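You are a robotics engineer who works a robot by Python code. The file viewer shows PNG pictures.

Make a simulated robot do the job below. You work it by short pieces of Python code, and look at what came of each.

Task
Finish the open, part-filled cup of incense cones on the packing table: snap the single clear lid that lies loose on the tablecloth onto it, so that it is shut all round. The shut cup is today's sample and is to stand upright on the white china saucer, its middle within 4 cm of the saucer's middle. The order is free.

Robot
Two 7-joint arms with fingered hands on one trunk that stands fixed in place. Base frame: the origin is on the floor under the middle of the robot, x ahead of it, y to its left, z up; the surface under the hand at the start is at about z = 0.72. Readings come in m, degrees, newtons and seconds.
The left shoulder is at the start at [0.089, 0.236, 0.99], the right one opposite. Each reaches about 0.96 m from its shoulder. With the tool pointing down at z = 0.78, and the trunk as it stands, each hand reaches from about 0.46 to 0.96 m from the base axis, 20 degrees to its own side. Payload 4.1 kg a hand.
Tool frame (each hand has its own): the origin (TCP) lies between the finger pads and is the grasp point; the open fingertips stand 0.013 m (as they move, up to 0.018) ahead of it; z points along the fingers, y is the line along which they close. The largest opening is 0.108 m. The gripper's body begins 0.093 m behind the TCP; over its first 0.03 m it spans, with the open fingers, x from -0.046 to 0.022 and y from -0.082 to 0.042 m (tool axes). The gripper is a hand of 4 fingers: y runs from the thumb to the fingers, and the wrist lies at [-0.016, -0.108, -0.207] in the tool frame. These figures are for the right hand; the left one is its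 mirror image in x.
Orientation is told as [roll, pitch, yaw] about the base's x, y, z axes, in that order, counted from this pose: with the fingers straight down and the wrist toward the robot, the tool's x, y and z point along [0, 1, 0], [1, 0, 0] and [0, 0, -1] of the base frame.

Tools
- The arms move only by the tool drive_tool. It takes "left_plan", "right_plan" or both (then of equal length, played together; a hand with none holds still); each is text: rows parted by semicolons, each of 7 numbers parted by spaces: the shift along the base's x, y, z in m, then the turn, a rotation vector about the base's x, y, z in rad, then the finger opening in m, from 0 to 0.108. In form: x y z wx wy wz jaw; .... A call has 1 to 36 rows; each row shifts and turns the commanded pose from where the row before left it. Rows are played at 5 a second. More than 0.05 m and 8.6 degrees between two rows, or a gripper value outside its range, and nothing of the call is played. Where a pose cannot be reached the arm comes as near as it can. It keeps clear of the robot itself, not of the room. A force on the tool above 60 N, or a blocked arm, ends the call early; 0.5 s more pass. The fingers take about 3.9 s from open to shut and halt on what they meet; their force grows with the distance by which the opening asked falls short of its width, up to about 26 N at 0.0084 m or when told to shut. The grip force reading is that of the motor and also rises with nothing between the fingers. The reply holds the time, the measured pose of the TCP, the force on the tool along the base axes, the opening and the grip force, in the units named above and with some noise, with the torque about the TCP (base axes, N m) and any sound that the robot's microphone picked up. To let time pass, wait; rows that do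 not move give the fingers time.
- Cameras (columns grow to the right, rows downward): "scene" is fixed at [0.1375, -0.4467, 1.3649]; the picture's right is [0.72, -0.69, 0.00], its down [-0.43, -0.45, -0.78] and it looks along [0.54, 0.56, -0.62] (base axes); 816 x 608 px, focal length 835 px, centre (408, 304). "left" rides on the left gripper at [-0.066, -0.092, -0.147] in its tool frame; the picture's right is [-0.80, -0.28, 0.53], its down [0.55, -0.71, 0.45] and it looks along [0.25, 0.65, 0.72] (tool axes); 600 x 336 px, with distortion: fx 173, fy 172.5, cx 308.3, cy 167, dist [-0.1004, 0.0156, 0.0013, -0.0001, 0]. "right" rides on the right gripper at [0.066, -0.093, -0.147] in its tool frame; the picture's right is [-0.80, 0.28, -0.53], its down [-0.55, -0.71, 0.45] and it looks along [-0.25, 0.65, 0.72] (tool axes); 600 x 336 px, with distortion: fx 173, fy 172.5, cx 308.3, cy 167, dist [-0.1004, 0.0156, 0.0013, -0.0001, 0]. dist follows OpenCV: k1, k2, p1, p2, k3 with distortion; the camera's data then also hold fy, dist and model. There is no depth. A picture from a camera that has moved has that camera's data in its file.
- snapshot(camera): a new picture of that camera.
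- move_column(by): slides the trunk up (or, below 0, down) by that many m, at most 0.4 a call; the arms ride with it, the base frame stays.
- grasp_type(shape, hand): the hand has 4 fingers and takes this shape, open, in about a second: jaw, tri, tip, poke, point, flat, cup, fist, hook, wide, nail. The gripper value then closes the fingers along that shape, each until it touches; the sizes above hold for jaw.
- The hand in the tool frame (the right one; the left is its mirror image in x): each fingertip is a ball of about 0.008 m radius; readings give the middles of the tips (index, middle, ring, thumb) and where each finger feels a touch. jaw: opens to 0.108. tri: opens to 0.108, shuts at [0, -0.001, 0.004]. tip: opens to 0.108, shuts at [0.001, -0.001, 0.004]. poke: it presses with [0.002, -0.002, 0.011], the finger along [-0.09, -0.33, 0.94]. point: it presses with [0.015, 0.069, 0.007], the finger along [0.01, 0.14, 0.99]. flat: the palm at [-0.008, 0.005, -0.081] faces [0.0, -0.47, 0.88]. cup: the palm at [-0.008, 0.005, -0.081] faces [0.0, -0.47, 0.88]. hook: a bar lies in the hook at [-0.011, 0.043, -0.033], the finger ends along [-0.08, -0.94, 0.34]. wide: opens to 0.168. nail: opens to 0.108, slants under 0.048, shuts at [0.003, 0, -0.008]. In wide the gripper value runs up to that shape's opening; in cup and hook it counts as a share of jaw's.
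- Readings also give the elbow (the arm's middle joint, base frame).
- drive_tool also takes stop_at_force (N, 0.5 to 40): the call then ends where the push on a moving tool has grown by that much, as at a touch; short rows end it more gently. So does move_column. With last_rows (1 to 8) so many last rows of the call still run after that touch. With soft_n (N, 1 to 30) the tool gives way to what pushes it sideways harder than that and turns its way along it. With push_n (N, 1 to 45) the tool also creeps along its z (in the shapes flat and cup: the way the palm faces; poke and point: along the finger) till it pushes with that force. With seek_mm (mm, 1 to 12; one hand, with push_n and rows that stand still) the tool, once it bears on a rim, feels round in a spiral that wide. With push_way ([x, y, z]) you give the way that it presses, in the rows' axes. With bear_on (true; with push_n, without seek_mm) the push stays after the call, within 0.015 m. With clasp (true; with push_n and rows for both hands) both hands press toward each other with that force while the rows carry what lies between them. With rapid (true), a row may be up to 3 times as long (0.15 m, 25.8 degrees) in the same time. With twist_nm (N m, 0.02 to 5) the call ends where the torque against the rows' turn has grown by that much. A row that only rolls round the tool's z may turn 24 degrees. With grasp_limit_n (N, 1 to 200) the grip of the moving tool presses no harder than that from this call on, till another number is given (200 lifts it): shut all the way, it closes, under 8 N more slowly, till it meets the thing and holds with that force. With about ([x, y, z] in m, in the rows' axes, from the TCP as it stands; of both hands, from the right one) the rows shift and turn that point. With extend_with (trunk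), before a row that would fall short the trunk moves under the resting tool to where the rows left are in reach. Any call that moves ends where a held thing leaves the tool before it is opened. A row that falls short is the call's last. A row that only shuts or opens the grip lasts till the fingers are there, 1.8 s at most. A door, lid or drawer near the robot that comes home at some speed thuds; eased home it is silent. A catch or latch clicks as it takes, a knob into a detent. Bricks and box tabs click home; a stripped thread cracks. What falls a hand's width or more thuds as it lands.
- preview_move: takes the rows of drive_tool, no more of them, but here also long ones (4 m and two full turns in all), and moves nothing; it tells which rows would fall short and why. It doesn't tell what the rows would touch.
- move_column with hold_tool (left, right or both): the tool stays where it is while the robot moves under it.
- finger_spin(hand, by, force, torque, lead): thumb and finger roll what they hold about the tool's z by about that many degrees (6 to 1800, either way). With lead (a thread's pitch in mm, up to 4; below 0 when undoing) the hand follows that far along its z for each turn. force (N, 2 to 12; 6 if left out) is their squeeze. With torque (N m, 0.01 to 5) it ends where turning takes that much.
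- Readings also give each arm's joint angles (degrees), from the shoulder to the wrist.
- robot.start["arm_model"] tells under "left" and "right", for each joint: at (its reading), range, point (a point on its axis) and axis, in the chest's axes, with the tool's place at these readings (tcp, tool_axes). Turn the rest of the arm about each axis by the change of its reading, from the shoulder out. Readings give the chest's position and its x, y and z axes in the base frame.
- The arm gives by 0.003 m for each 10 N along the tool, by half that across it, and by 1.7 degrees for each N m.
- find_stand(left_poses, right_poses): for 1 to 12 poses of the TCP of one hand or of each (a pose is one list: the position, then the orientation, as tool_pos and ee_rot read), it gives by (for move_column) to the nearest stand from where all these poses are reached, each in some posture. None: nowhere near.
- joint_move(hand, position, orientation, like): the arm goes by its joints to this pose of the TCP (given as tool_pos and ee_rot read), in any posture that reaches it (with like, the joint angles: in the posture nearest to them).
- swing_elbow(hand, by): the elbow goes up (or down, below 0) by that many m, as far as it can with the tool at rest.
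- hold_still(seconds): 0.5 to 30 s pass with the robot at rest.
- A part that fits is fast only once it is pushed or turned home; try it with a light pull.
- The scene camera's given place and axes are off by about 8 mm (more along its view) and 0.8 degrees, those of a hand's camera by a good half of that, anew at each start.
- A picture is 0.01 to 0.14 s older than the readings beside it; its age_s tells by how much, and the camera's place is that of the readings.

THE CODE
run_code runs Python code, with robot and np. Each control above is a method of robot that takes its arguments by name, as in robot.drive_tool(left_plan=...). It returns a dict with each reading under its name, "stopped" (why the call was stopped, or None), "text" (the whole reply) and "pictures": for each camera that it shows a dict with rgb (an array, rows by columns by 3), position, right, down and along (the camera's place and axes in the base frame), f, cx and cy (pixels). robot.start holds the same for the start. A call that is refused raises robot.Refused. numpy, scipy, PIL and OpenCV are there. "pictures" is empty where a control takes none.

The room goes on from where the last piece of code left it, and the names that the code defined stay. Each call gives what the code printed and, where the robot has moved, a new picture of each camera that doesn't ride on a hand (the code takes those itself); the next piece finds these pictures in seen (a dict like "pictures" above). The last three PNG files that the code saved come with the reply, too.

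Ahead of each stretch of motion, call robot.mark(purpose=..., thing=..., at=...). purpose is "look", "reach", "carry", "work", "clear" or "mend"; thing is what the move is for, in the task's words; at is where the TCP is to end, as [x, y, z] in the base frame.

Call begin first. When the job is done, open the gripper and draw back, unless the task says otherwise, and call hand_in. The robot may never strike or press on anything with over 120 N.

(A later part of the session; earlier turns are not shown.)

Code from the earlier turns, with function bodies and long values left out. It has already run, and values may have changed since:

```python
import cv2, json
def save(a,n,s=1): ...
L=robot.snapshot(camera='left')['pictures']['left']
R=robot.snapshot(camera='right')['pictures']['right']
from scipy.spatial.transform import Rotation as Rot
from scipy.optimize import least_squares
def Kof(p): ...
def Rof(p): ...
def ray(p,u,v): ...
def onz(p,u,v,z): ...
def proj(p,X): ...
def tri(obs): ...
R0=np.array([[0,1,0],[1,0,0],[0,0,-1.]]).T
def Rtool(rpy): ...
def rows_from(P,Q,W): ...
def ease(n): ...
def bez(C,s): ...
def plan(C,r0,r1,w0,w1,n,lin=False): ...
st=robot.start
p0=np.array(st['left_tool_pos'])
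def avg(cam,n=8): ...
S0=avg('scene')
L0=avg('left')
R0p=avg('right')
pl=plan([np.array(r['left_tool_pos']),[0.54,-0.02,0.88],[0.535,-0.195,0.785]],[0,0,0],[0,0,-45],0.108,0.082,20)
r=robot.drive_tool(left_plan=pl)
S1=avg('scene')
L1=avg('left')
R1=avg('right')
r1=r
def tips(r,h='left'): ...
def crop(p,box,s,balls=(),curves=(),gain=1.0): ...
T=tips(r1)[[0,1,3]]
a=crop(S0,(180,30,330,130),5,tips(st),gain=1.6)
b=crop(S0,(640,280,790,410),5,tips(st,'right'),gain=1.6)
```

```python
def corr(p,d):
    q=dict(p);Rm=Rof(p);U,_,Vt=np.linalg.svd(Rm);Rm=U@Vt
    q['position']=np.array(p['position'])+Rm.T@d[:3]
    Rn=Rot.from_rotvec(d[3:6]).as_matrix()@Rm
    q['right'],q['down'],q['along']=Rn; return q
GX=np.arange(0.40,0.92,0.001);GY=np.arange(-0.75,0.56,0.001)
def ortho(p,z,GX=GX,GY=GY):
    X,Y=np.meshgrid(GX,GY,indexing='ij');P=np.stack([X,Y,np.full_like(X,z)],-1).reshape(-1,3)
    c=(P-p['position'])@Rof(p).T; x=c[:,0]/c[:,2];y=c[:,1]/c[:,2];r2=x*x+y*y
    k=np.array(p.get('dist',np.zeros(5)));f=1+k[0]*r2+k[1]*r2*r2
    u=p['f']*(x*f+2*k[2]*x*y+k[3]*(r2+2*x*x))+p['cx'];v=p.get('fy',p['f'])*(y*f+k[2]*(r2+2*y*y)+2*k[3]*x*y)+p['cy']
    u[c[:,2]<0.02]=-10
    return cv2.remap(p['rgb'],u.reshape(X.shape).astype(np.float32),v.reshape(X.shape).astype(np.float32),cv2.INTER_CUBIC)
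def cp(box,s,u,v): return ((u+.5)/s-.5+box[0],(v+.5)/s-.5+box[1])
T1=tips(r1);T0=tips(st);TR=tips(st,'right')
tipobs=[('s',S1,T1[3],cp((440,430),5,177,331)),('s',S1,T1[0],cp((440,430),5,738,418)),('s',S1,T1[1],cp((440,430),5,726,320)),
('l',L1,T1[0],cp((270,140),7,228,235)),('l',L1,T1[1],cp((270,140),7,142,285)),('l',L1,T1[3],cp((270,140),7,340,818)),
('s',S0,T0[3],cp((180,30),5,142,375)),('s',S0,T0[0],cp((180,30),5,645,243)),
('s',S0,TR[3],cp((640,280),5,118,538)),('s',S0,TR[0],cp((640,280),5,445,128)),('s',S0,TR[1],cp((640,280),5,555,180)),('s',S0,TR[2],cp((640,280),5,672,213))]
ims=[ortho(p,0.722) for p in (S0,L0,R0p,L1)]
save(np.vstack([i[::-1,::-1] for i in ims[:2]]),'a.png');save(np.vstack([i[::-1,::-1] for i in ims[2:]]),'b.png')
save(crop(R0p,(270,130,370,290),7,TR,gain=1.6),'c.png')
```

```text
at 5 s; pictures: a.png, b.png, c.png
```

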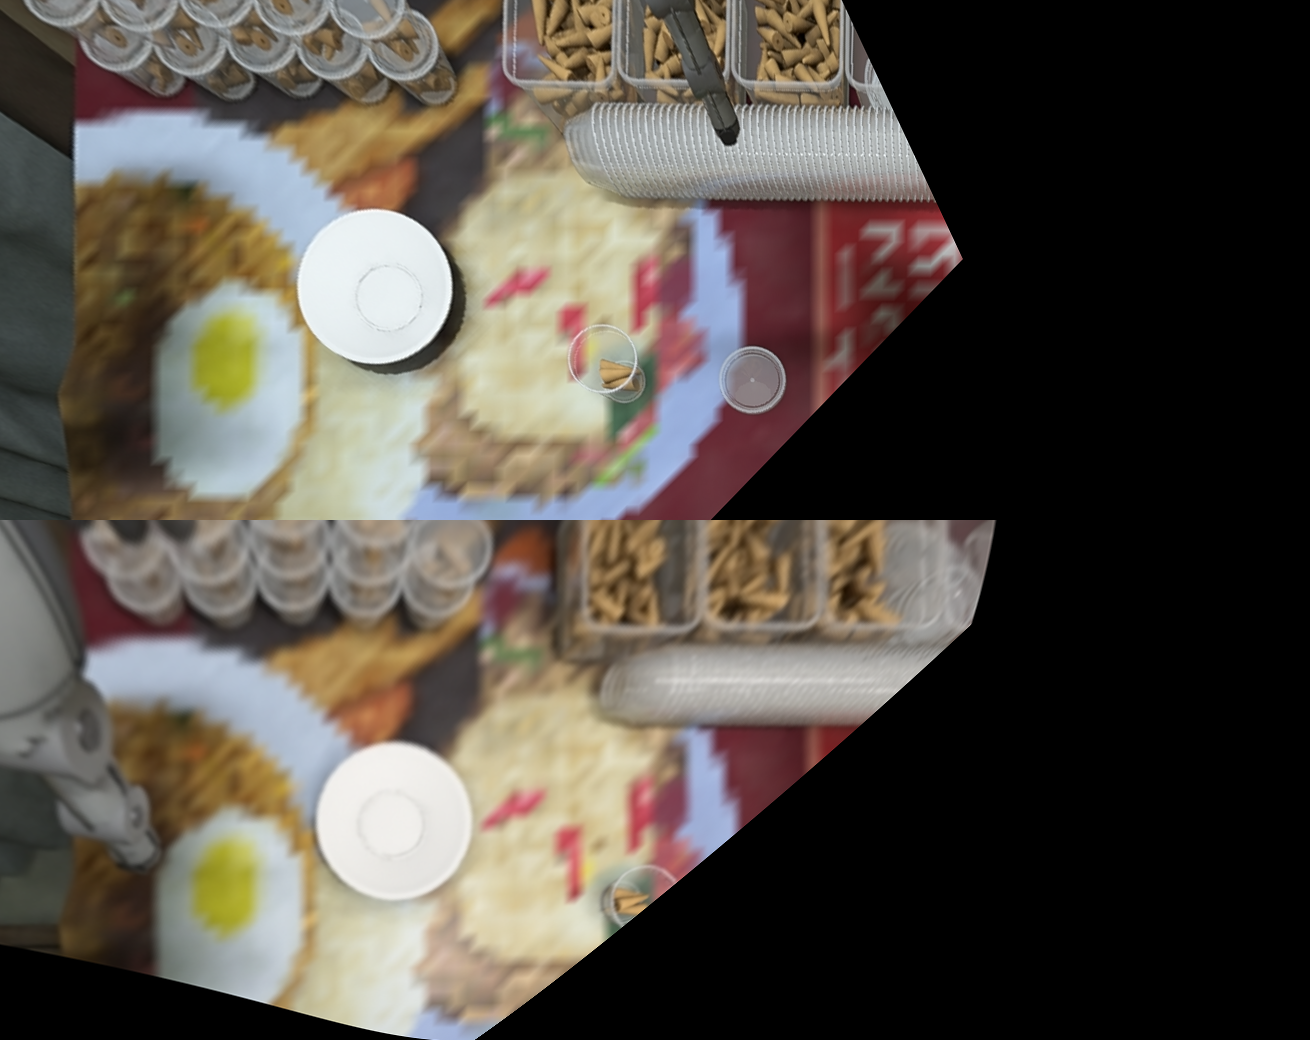

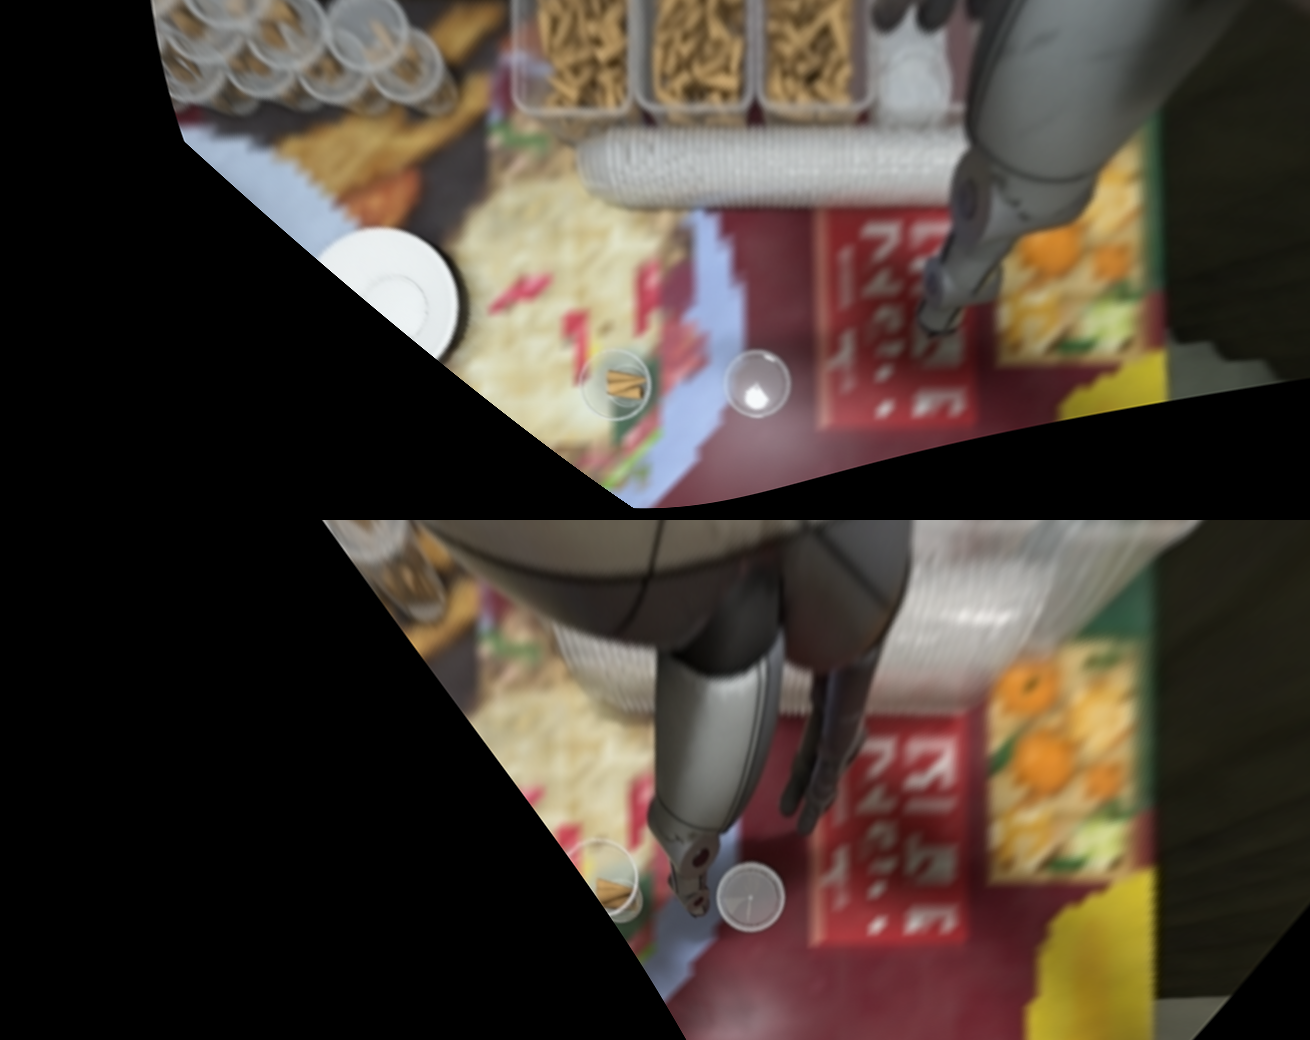

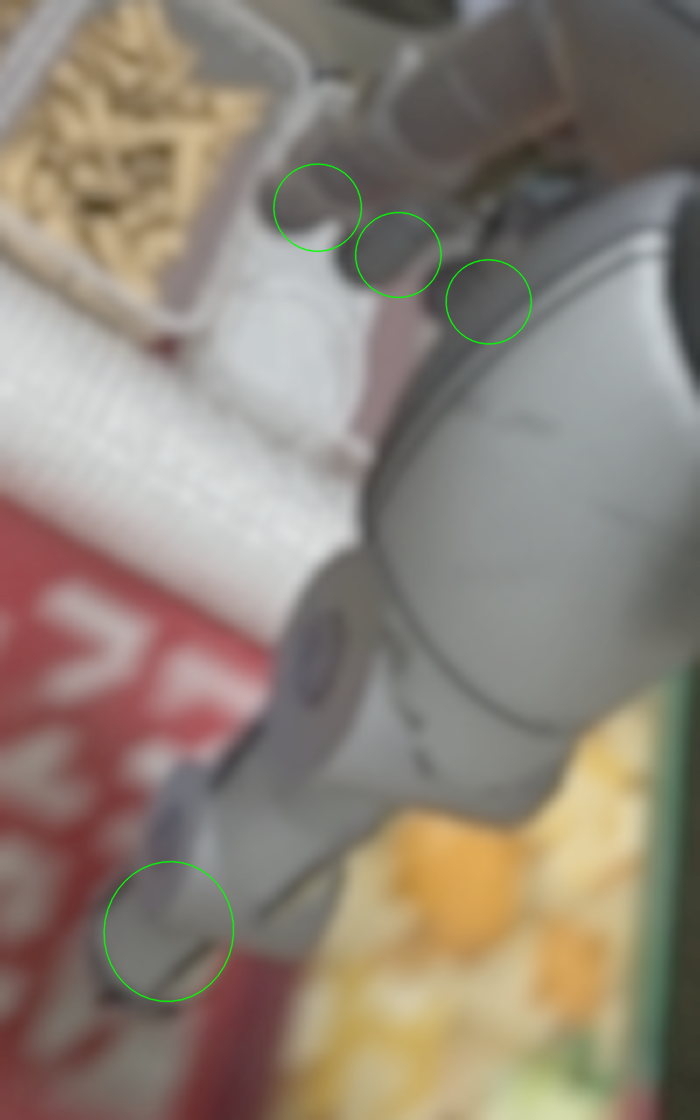

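```python
tipobs+=[('r',R0p,TR[0],cp((270,130),7,298,197)),('r',R0p,TR[1],cp((270,130),7,378,250)),('r',R0p,TR[3],cp((270,130),7,156,932))]
views=[('s',S0),('l',L0),('r',R0p),('l',L1)]
F=[cv2.GaussianBlur(i[::-1,::-1].astype(np.float32),(0,0),2 if k==0 else 0.8) for k,i in enumerate(ims)]
def o2w(c,r_): return np.array([GX[-1]-r_*0.001,GY[-1]-c*0.001,0.722])
pts=[((225,335),[0,1]),((225,395),[0,1]),((190,170),[0,1]),((275,140),[0,1,2]),((405,175),[0,1,2]),((517,288),[0,1,2]),((650,275),[0,1,2]),((515,130),[0,1,2,3]),((430,420),[0,1]),((470,435),[0,1]),((190,480),[0,1]),((210,295),[0,1]),((705,255),[0,1,2]),((690,345),[0,2]),((625,455),[0,2]),((690,450),[0,2]),((880,290),[0,2,3]),((890,240),[0,2,3]),((470,210),[0,1,2]),((300,175),[0,1,2]),
((842,370),[2,3]),((885,405),[2,3]),((940,405),[2,3]),((825,420),[2,3]),((1010,350),[2,3]),((1110,265),[2,3]),((1080,340),[2,3]),((1130,350),[2,3]),((575,322),[2,1])]
matches=[]
h=20;m=14
for (c,r_),vs in pts:
    ob=[(vs[0],proj(views[vs[0]][1],o2w(c,r_))[0])]
    t=F[vs[0]][r_-h:r_+h+1,c-h:c+h+1]
    for v in vs[1:]:
        res=cv2.matchTemplate(F[v][r_-h-m:r_+h+m+1,c-h-m:c+h+m+1],t,cv2.TM_CCOEFF_NORMED)
        i,j=np.unravel_index(res.argmax(),res.shape)
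        if 0<i<res.shape[0]-1 and 0<j<res.shape[1]-1 and res.max()>0.88:
            di=0.5*(res[i-1,j]-res[i+1,j])/(res[i-1,j]-2*res[i,j]+res[i+1,j]);dj=0.5*(res[i,j-1]-res[i,j+1])/(res[i,j-1]-2*res[i,j]+res[i,j+1])
            ob.append((v,proj(views[v][1],o2w(c+j+dj-m,r_+i+di-m))[0]))
    if len(ob)>1: matches.append(ob)
print(len(matches))
ix={'s':0,'l':6,'r':12}
def cams(x): return [corr(corr(p,x[ix[k]:ix[k]+6]),x[19+6*(i-1):19+6*i] if i else np.zeros(6)) for i,(k,p) in enumerate(views)]
def resid(x):
    C=cams(x);e=[]
    for ob in matches:
        P=np.array([onz(C[v],*uv,x[18]) for v,uv in ob]); e+=list(((P-P.mean(0))[:,:2]/0.0004).ravel())
    for k,p,X,uv in tipobs:
        q=corr(p,x[ix[k]:ix[k]+6]); e+=list(np.cross(X-q['position'],ray(q,*uv))/0.001)
    e+=list(x[0:3]/0.007)+list(x[3:6]/0.012)+list(x[6:9]/.004)+list(x[9:12]/.008)+list(x[12:15]/.004)+list(x[15:18]/.008)
    for i in range(len(views)-1): e+=list(x[19+6*i:22+6*i]/0.0004)+list(x[22+6*i:25+6*i]/0.001)
    return np.array(e)
x0=np.zeros(19+6*(len(views)-1));x0[18]=.722
sol=least_squares(resid,x0,loss='soft_l1',x_scale=0.001);X=sol.x
np.set_printoptions(precision=4,suppress=True,linewidth=160)
print(X[:18].reshape(3,6),X[18],X[19:].reshape(-1,6),np.sqrt(np.mean(sol.fun**2)))
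print(np.round(sol.fun,1))
C=cams(X)
print('lid',tri([(C[0],531.4,540.5),(C[2],191.8,260.7),(C[3],327.2,216.7)]))
print('cup',tri([(C[0],431.4,440.2),(C[2],112,221.7)]))
print('saucer',tri([(C[0],341.5,319.5),(C[1],417,212.5)]))
```

```text
28
[[ 0.0019  0.0011 -0.0033  0.0012 -0.0029  0.0061]
 [ 0.0023 -0.0052  0.0017 -0.0102 -0.006  -0.003 ]
 [ 0.0014  0.0014  0.0002 -0.003  -0.0128 -0.0136]] 0.7203740892211542 [[ 0.      0.0001  0.0001  0.0003  0.0001 -0.0002]
 [ 0.0004  0.     -0.0001 -0.0001 -0.0005 -0.0001]
 [ 0.0001  0.0002 -0.0001  0.0001 -0.0003  0.0003]] 0.4981829537258355
[-0.1  0.4  0.1 -0.4  0.5 -0.4 -0.5  0.4  0.4  0.6 -0.4 -0.6 -0.1  0.   0.1 -0.1 -0.   0.   0.2  0.   0.1 -0.1 -0.3  0.1 -0.4  0.5  0.2  0.2  0.2 -0.7 -0.3
  0.   0.2 -0.   0.  -0.  -0.1 -0.2  0.  -0.1  0.3 -0.2 -0.2  0.5  0.6 -0.3 -0.6  0.3 -0.3  0.   0.3 -0.   0.  -0.6 -0.   0.6  0.2 -0.4 -0.2  0.1  0.   0.4
 -0.5  0.6  0.5 -0.6 -0.2  0.3  0.2 -0.3  0.4 -0.1 -0.4  0.1 -0.4 -0.1  0.3  1.   0.1 -0.8  0.7 -0.8 -0.1  1.5 -0.6 -0.7 -0.8  0.2  0.8 -0.9 -0.   0.6 -0.2
 -0.  -0.   0.4  0.2 -0.3 -0.3  0.1  0.3 -0.1 -0.2 -0.1  0.2  0.1  0.1 -0.9 -0.1  0.9 -0.9  0.7  0.9 -0.7 -0.1 -0.3  0.1  0.3  0.1  0.1 -0.1 -0.1 -0.2  0.1
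  0.2 -0.1  0.3 -0.1 -0.3  0.1 -0.  -0.1  0.   0.1 -0.7 -0.4 -0.6  0.6  0.5  0.6  0.8 -0.1  0.6  1.4  0.2  1.2  1.   0.5  0.9 -0.3  0.9 -0.  -0.6  0.3 -0.
 -0.4  0.  -0.5 -0.6 -1.  -1.1  0.1 -0.7 -0.2 -0.   0.2  0.1  0.6 -0.1  0.8 -0.3 -1.3  0.1 -0.5 -0.2 -0.4 -0.8  0.3 -0.3  0.3  0.2 -0.5  0.1 -0.2  0.5  0.6
 -1.3  0.4 -1.3 -0.7 -0.4  0.4  0.3  0.  -0.4 -1.6 -1.7  0.1  0.3  0.2  0.3  0.1 -0.2  1.   0.1 -0.1 -0.1 -0.5 -0.1  0.2  0.6 -0.2  0.1 -0.3  0.3]
lid (array([ 0.5393, -0.1996,  0.7251]), [np.float64(0.0004974558183879364), np.float64(0.0003207385494292592), np.float64(0.0003668373812245681)])
cup (array([ 0.5372, -0.0726,  0.7594]), [np.float64(0.00036836066450206365), np.float64(0.00036836066450183846)])
saucer (array([0.6182, 0.1602, 0.7243]), [np.float64(0.0012179972472240949), np.float64(0.0012179972472241007)])
at 5 s; pictures: none, as the robot has not moved
```

```python
def cam(name,n=6):
    k=name[0]; return corr(avg(name,n),X[ix[k]:ix[k]+6])
def rpy_of(Rm): return Rot.from_matrix(Rm@R0.T).as_euler('xyz',degrees=True)
G=rpy_of(Rtool([0,0,-45])@Rot.from_euler('yx',[-3.5,-0.5],degrees=True).as_matrix());print(G)
lid=np.array([0.5393,-0.1996])
tgt=np.array([*lid,0.7355]); tgt[:2]-=(Rtool(G)@np.array([0.0008,0.0005,0.004]))[:2]
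robot.mark(purpose='reach',thing='the clear lid',at=[float(tgt[0]),float(tgt[1]),0.732])
p=np.array(r['left_tool_pos'])
r=robot.drive_tool(left_plan=plan([p,[tgt[0],tgt[1],0.765],[tgt[0],tgt[1],0.755],tgt],r['left_ee_rot'],G,0.078,0.076,8),stop_at_force=4);print(r['text'])
print(tips(r))
S2=cam('scene');L2=cam('left');r2=r
T=tips(r)[[0,1,3]]
save(crop(S2,(440,460,640,600),5,T,gain=1.6),'a.png')
save(crop(L2,(270,140,380,290),7,T,gain=1.6),'b.png')
```

```text
[ -3.5  -0.5 -45. ]
t: 8.7
left_tool_pos: [0.5357, -0.1973, 0.7362]
left_ee_rot: [-3.3, -0.5, -44.9]
left_wrist_force: [-0.7, -0.2, -0.1]
left_moment: [0.02, 0.04, -0.02]
left_gripper_width: 0.0768
left_gripper_force: 0.1
left_shape: tri
left_fingertips: [[-0.0086, 0.0464, 0.0039], [0.0101, 0.0461, 0.0037], [0.0267, -0.0081, -0.0603], [0.0046, -0.0461, 0.0026]]
left_joint angles: [69.4, 15.7, -67.9, 108.5, 42.1, -76.7, 58.3]
left_elbow: [0.4517, 0.2346, 0.8638]
right_tool_pos: [0.6202, -0.2663, 0.9566]
right_ee_rot: [0.1, 0.1, 0.0]
right_wrist_force: [0.5, 0.9, 0.8]
right_moment: [0.0, 0.0, 0.02]
right_gripper_width: 0.1078
right_gripper_force: 0.2
right_shape: jaw
right_fingertips: [[0.0089, 0.0602, 0.004], [-0.0095, 0.0622, 0.0038], [-0.0287, 0.0621, -0.0001], [-0.0066, -0.0606, 0.0021]]
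right_joint angles: [75.4, 72.0, -41.1, 101.3, -105.3, 89.1, -136.5]
right_elbow: [0.3282, -0.5319, 1.0467]
left joints allow a turn about the tool's z of: [140.0, -120.0]
trunk travel left (down, up): [-0.486, 0.454]
chest position: [0.0041, -0.0007, 0.9791]
chest axes: [[1.0, 0.0, -0.0043], [0.0, 1.0, 0.0017], [0.0043, -0.0017, 1.0]]
[[ 0.5624 -0.2363  0.7332]
 [ 0.5753 -0.2229  0.7323]
 [ 0.5509 -0.1699  0.7948]
 [ 0.5062 -0.1616  0.7329]]
at 9 s; pictures: scene, a.png, b.png
```

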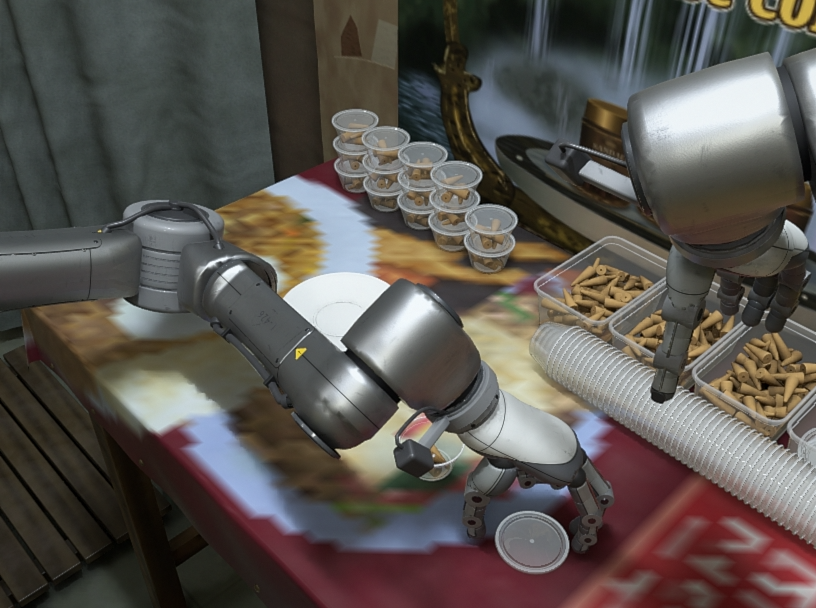

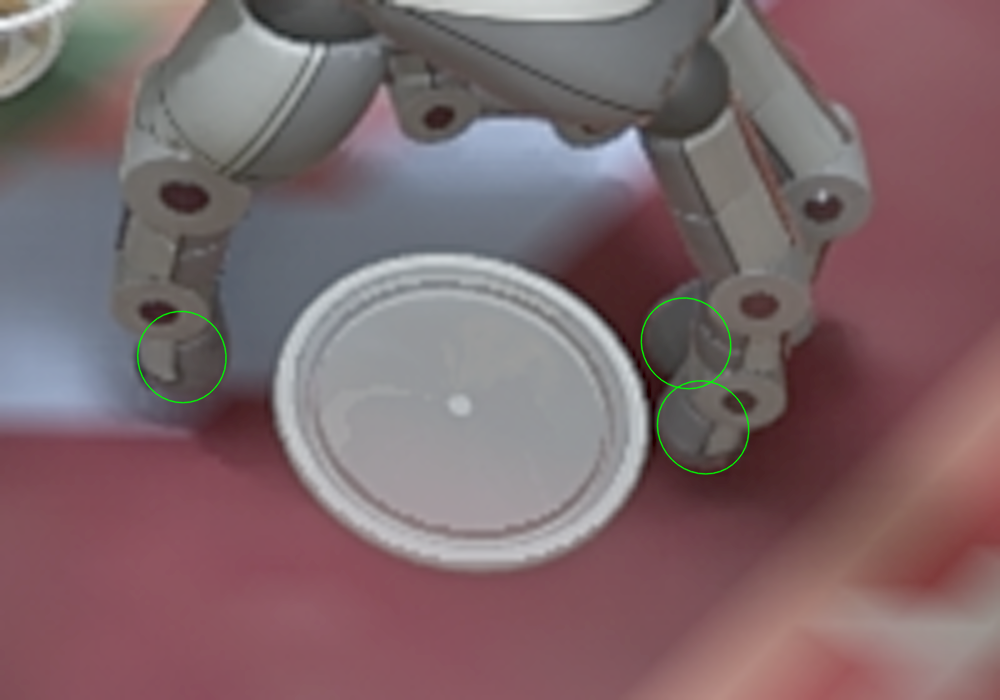

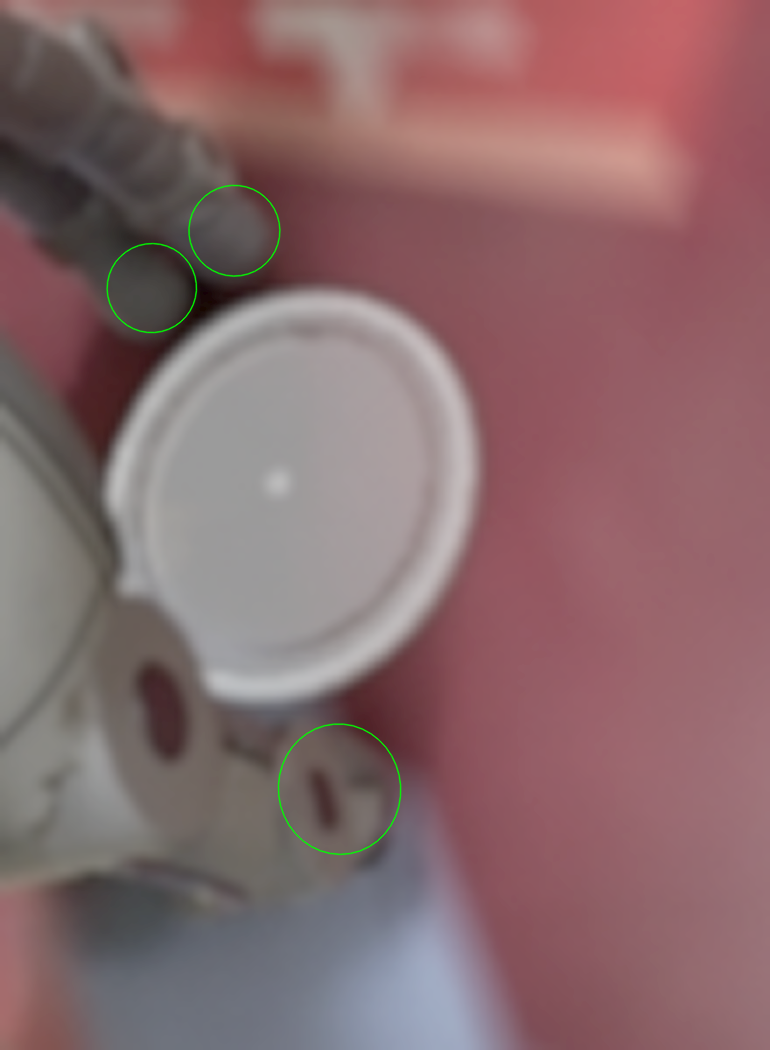

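```python
def show(r):
    print('\n'.join(l for l in r['text'].split('\n') if not l.startswith(('right_','chest','trunk travel','left joints','left_elbow'))))
print(tri([(S2,531.4,540.5),(L2,*cp((270,140),7,278,483))]), onz(L2,*cp((270,140),7,278,483),0.725))
p=np.array(r['left_tool_pos'])
d=np.array([0.0026,-0.0024,0])
pl=plan([p,p+d+[0,0,-0.002]],r['left_ee_rot'],[-2.3,-0.3,-45],0.076,0.076,2,lin=True)+'; 0 0 -0.001 0 0 0 0.076'*7
r=robot.drive_tool(left_plan=pl,stop_at_force=2.5);show(r);print(tips(r))
S2=cam('scene');L2=cam('left');r2=r
T=tips(r)[[0,1,3]]
save(crop(S2,(440,460,640,600),5,T,gain=1.6),'a.png')
save(crop(L2,(270,140,380,290),7,T,gain=1.6),'b.png')
```

```text
(array([ 0.5417, -0.1986,  0.7214]), [np.float64(0.00023055871047733708), np.float64(0.00023055871047729528)]) [ 0.5389 -0.1981  0.725 ]
t: 10.6
left_tool_pos: [0.5394, -0.2013, 0.7332]
left_ee_rot: [-2.5, -0.6, -44.9]
left_wrist_force: [0.8, -0.1, 1.0]
left_moment: [-0.04, -0.04, -0.02]
left_gripper_width: 0.0764
left_gripper_force: 0.0
left_shape: tri
left_fingertips: [[-0.0086, 0.0464, 0.0039], [0.0106, 0.0449, 0.0044], [0.0267, -0.0081, -0.0603], [0.0046, -0.0461, 0.0026]]
left_touch: [-, [0.0134, 0.0451, 0.013], -, -]
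left_joint angles: [69.6, 14.9, -68.4, 107.3, 41.6, -76.6, 58.0]
stopped in row 7 (left hand): the force on the tool changed by as much as was asked; the commanded pose now lies on the row's line, as far along as the tool got
[[ 0.5661 -0.2403  0.7302]
 [ 0.5786 -0.2257  0.7288]
 [ 0.5539 -0.1744  0.7922]
 [ 0.5099 -0.1656  0.7299]]
at 11 s; pictures: scene, a.png, b.png
```

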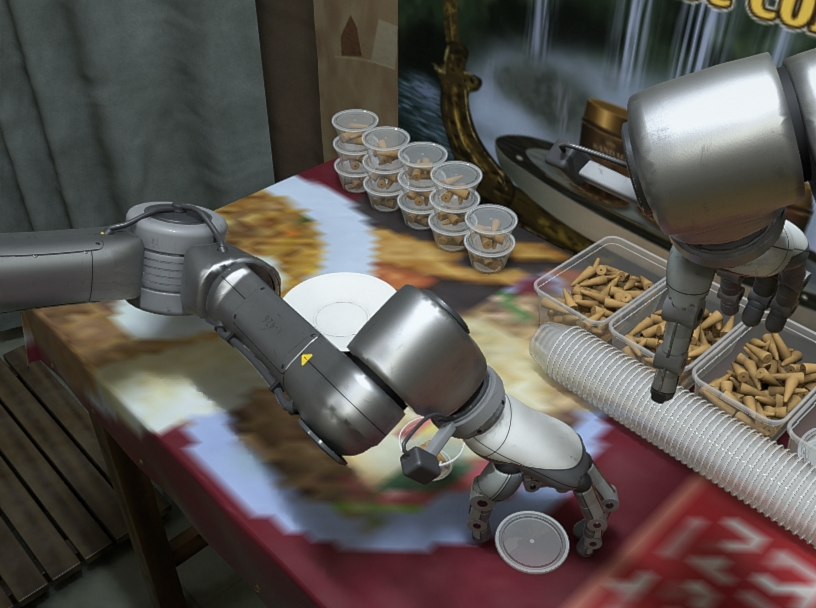

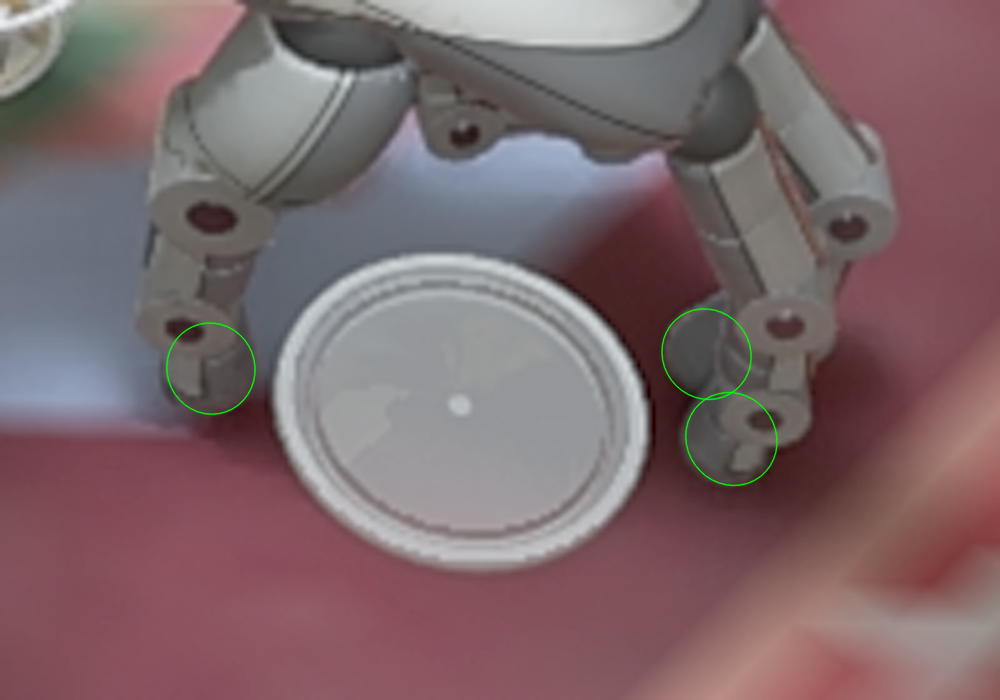

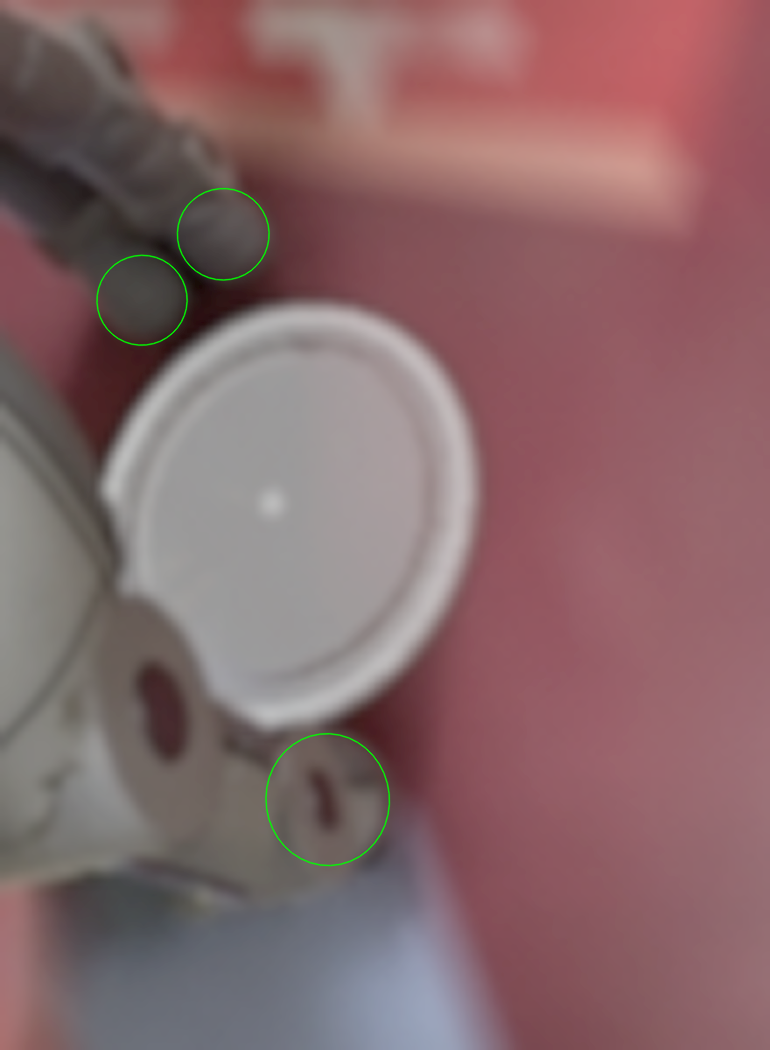

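```python
pl=plan([np.zeros(3),np.zeros(3)],[-2.5,-0.6,-45],[-1.0,-0.6,-45],0.076,0.076,1,lin=True)+'; 0 0 0 0 0 0 0.05'*6
r=robot.drive_tool(left_plan=pl,grasp_limit_n=5,push_n=2);show(r);print(tips(r))
S3=cam('scene');L3=cam('left');r3=r
T=tips(r)[[0,1,3]]
save(crop(S3,(440,460,640,600),5,gain=1.6),'a.png')
save(crop(L3,(270,140,380,290),7,gain=1.6),'b.png')
```

```text
t: 12.9
left_tool_pos: [0.5399, -0.2016, 0.7359]
left_ee_rot: [-1.0, -0.4, -45.0]
left_wrist_force: [-0.1, -0.4, 2.2]
left_mean force: [0.11, -0.11, 3.01]
left_moment: [0.0, 0.0, -0.01]
left_gripper_width: 0.0488
left_gripper_force: 1.1
left_shape: tri
left_fingertips: [[-0.0088, 0.0314, 0.0039], [0.0093, 0.0331, 0.0045], [0.0275, -0.007, -0.0654], [0.0031, -0.0313, 0.0027]]
left_touch: [[-0.0086, 0.0309, 0.0112], [0.008, 0.0317, 0.0124], -, [0.003, -0.0321, 0.0112]]
left_joint angles: [70.4, 14.5, -68.9, 107.3, 41.1, -77.7, 58.1]
[[ 0.5559 -0.2301  0.7324]
 [ 0.5698 -0.2185  0.7315]
 [ 0.5549 -0.1761  0.8008]
 [ 0.5199 -0.1773  0.7329]]
at 13 s; pictures: scene, a.png, b.png
```

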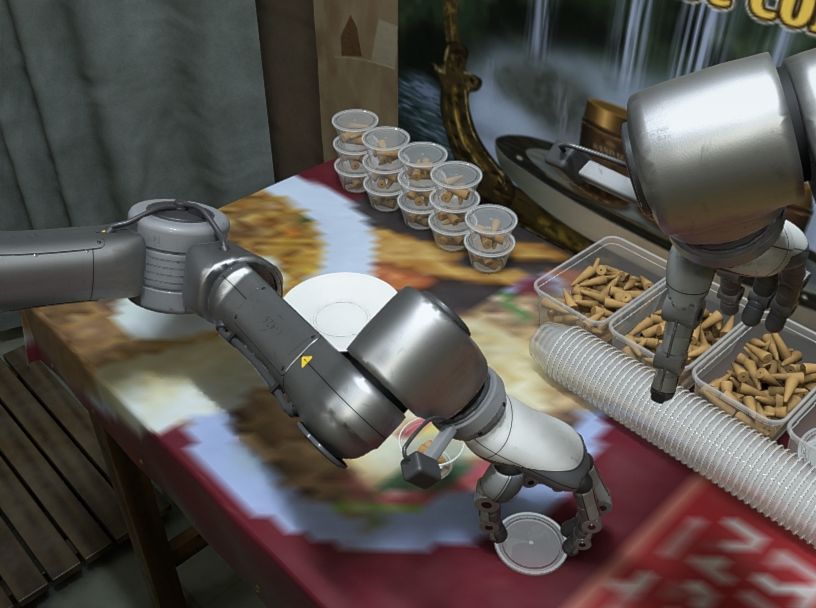

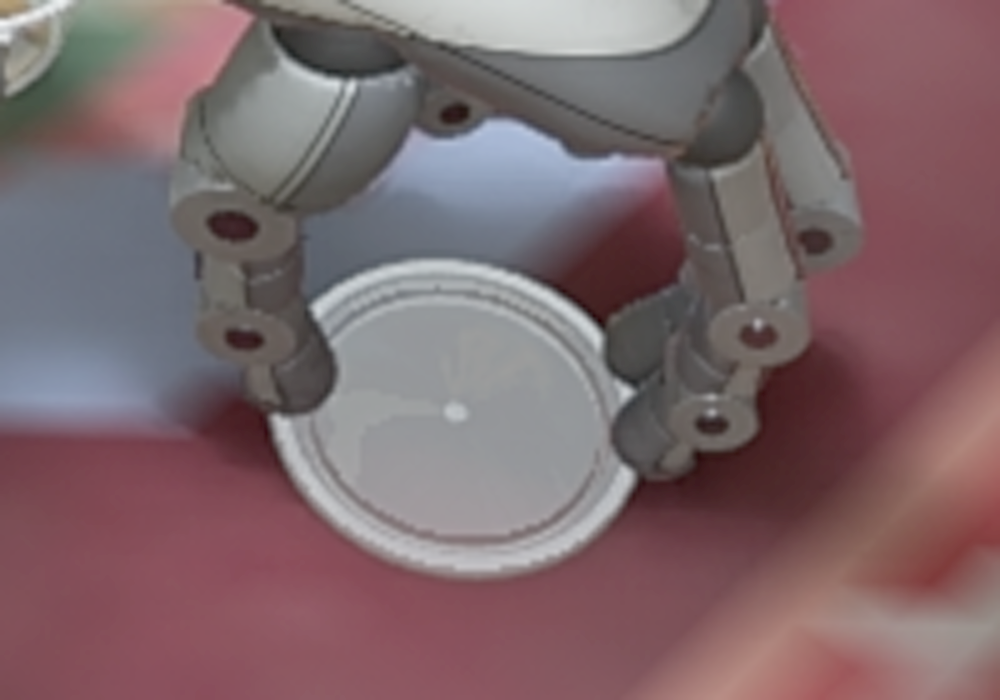

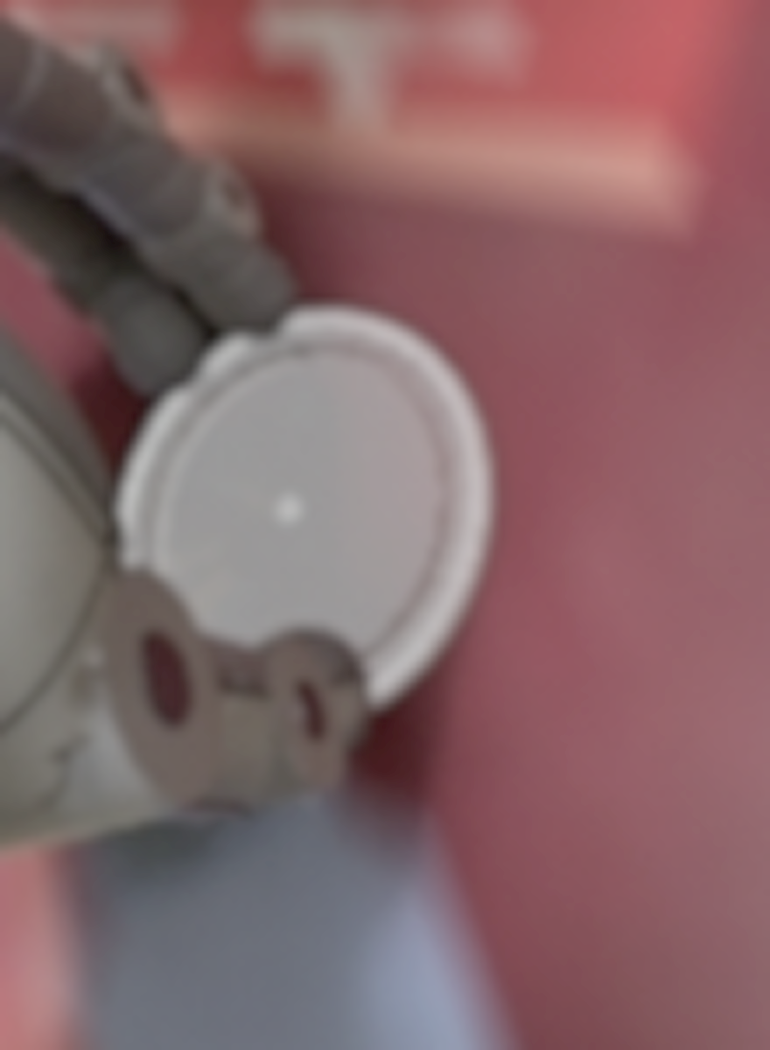

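```python
lid=onz(S3,*cp((440,460),5,456,411),0.7245);print(lid,onz(L3,*cp((270,140),7,288,510),0.7245))
robot.mark(purpose='mend',thing='the clear lid',at=[float(lid[0]),float(lid[1]),0.731])
p=np.array(r['left_tool_pos']);G=[1.0,-1.0,-45]
t1=np.array([lid[0]-0.0005,lid[1]-0.0002,0.7375])
pl='0 0 0.003 0 0 0 0.05; '+plan([p+[0,0,0.002],t1],r['left_ee_rot'],G,0.074,0.074,5,lin=True)
r=robot.drive_tool(left_plan=pl);show(r)
r=robot.drive_tool(left_plan='; '.join(['0 0 -0.0015 0 0 0 0.074']*2+['0 0 -0.001 0 0 0 0.074']*5+['0 0 0 0 0 0 0.074']*2),stop_at_force=12);show(r);print(tips(r))
S3=cam('scene');L3=cam('left');r3=r
save(crop(S3,(440,460,640,600),5,gain=1.6),'a.png')
save(crop(L3,(270,140,380,290),7,gain=1.6),'b.png')
```

```text
[ 0.5385 -0.2003  0.7245] [ 0.5387 -0.1988  0.7245]
t: 14.4
left_tool_pos: [0.5365, -0.1989, 0.7366]
left_ee_rot: [1.0, -1.0, -45.1]
left_wrist_force: [0.3, 0.8, -0.2]
left_moment: [0.0, -0.01, -0.02]
left_gripper_width: 0.0729
left_gripper_force: 0.1
left_shape: tri
left_fingertips: [[-0.0095, 0.0437, 0.0038], [0.0086, 0.0446, 0.0055], [0.0266, -0.0063, -0.0591], [0.0053, -0.0449, 0.0025]]
left_joint angles: [70.7, 14.6, -69.7, 108.4, 39.6, -79.0, 58.6]
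t: 16.3
left_tool_pos: [0.536, -0.2004, 0.7321]
left_ee_rot: [1.1, -0.7, -44.9]
left_wrist_force: [1.9, -1.1, 9.3]
left_mean force: [1.82, -0.17, 8.5]
left_moment: [0.17, 0.17, -0.03]
left_gripper_width: 0.0722
left_gripper_force: 0.0
left_shape: tri
left_fingertips: [[-0.0095, 0.0437, 0.0038], [0.0098, 0.0451, 0.0045], [0.0266, -0.0063, -0.0591], [0.0053, -0.0449, 0.0025]]
left_touch: [-, [0.0087, 0.0456, 0.0126], -, [0.0008, -0.0492, 0.0124]]
left_joint angles: [70.5, 14.2, -70.0, 107.8, 39.4, -78.7, 58.4]
[[ 0.5603 -0.238   0.7287]
 [ 0.575  -0.2253  0.7283]
 [ 0.549  -0.1774  0.7916]
 [ 0.508  -0.1649  0.7292]]
at 16 s; pictures: scene, a.png, b.png
```

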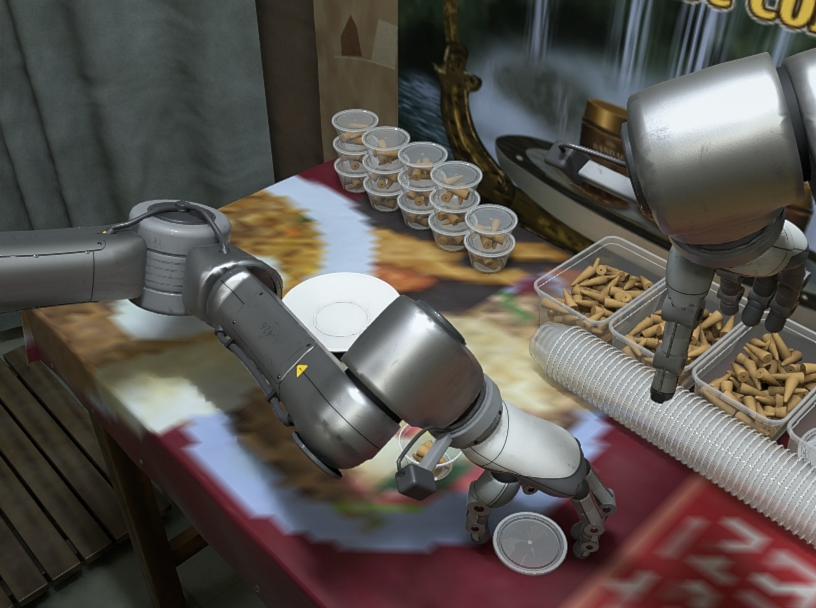

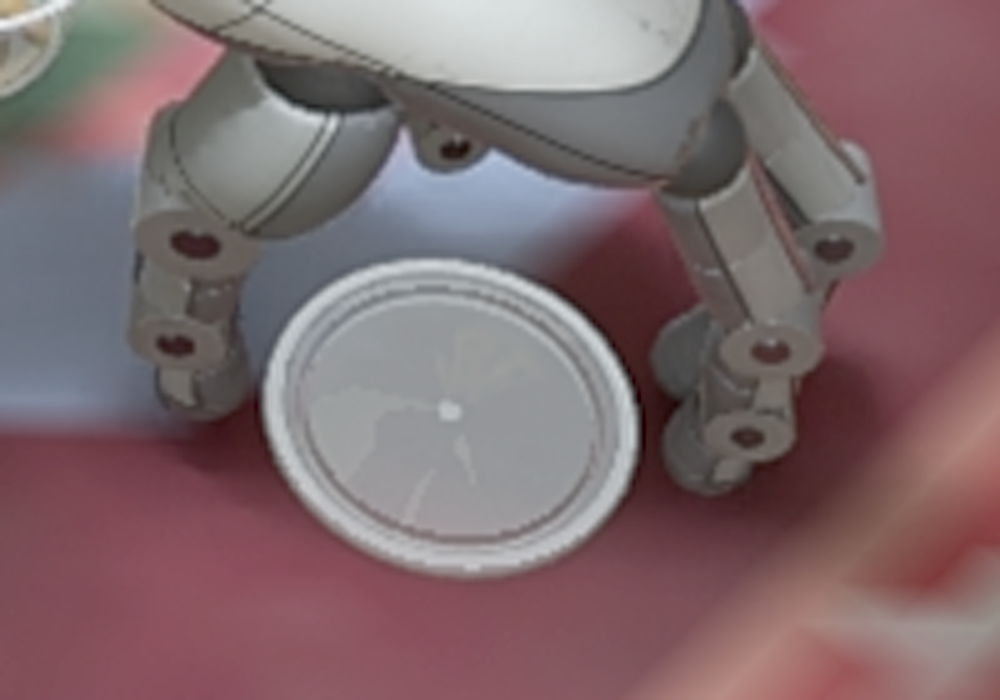

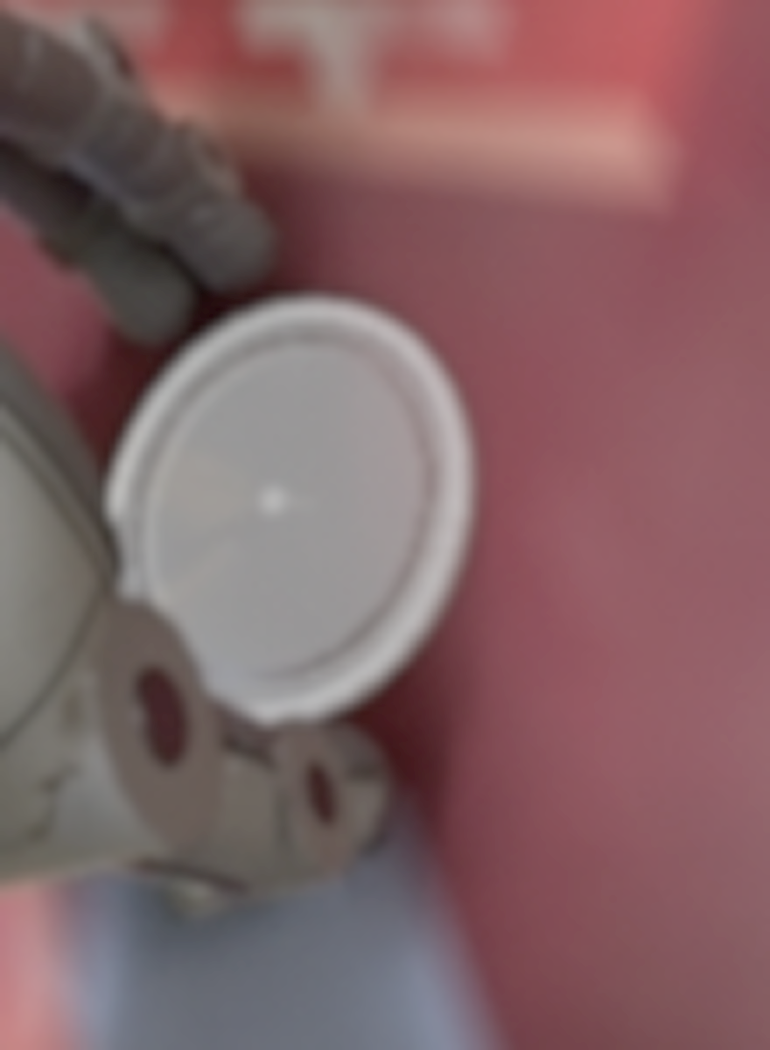

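```python
r=robot.drive_tool(left_plan='; '.join(['0 0 0.0006 0 0 0 0.057']+['0 0 0 0 0 0 0.057']*4),grasp_limit_n=5);show(r);print(tips(r))
S3=cam('scene');L3=cam('left');r3=r
save(crop(S3,(440,460,640,600),5,gain=1.6),'a.png')
save(crop(L3,(270,140,380,290),7,gain=1.6),'b.png')
```

```text
t: 18.6
left_tool_pos: [0.5359, -0.2007, 0.7324]
left_ee_rot: [1.1, -0.7, -44.9]
left_wrist_force: [-0.3, 0.6, 7.4]
left_mean force: [-0.95, 1.07, 7.46]
left_moment: [0.18, 0.13, -0.01]
left_gripper_width: 0.0571
left_gripper_force: 0.9
left_shape: tri
left_fingertips: [[-0.0091, 0.0343, 0.0043], [0.0098, 0.0336, 0.0045], [0.0263, -0.0072, -0.0633], [0.0043, -0.0394, 0.003]]
left_touch: [[-0.0085, 0.0303, 0.0091], [0.0096, 0.0305, 0.0092], -, [0.0011, -0.0419, 0.0108]]
left_joint angles: [70.5, 14.2, -69.9, 107.7, 39.5, -78.8, 58.4]
[[ 0.5539 -0.2313  0.7283]
 [ 0.5667 -0.2175  0.7285]
 [ 0.548  -0.1773  0.7961]
 [ 0.5111 -0.1698  0.729 ]]
at 19 s; pictures: scene, a.png, b.png
```

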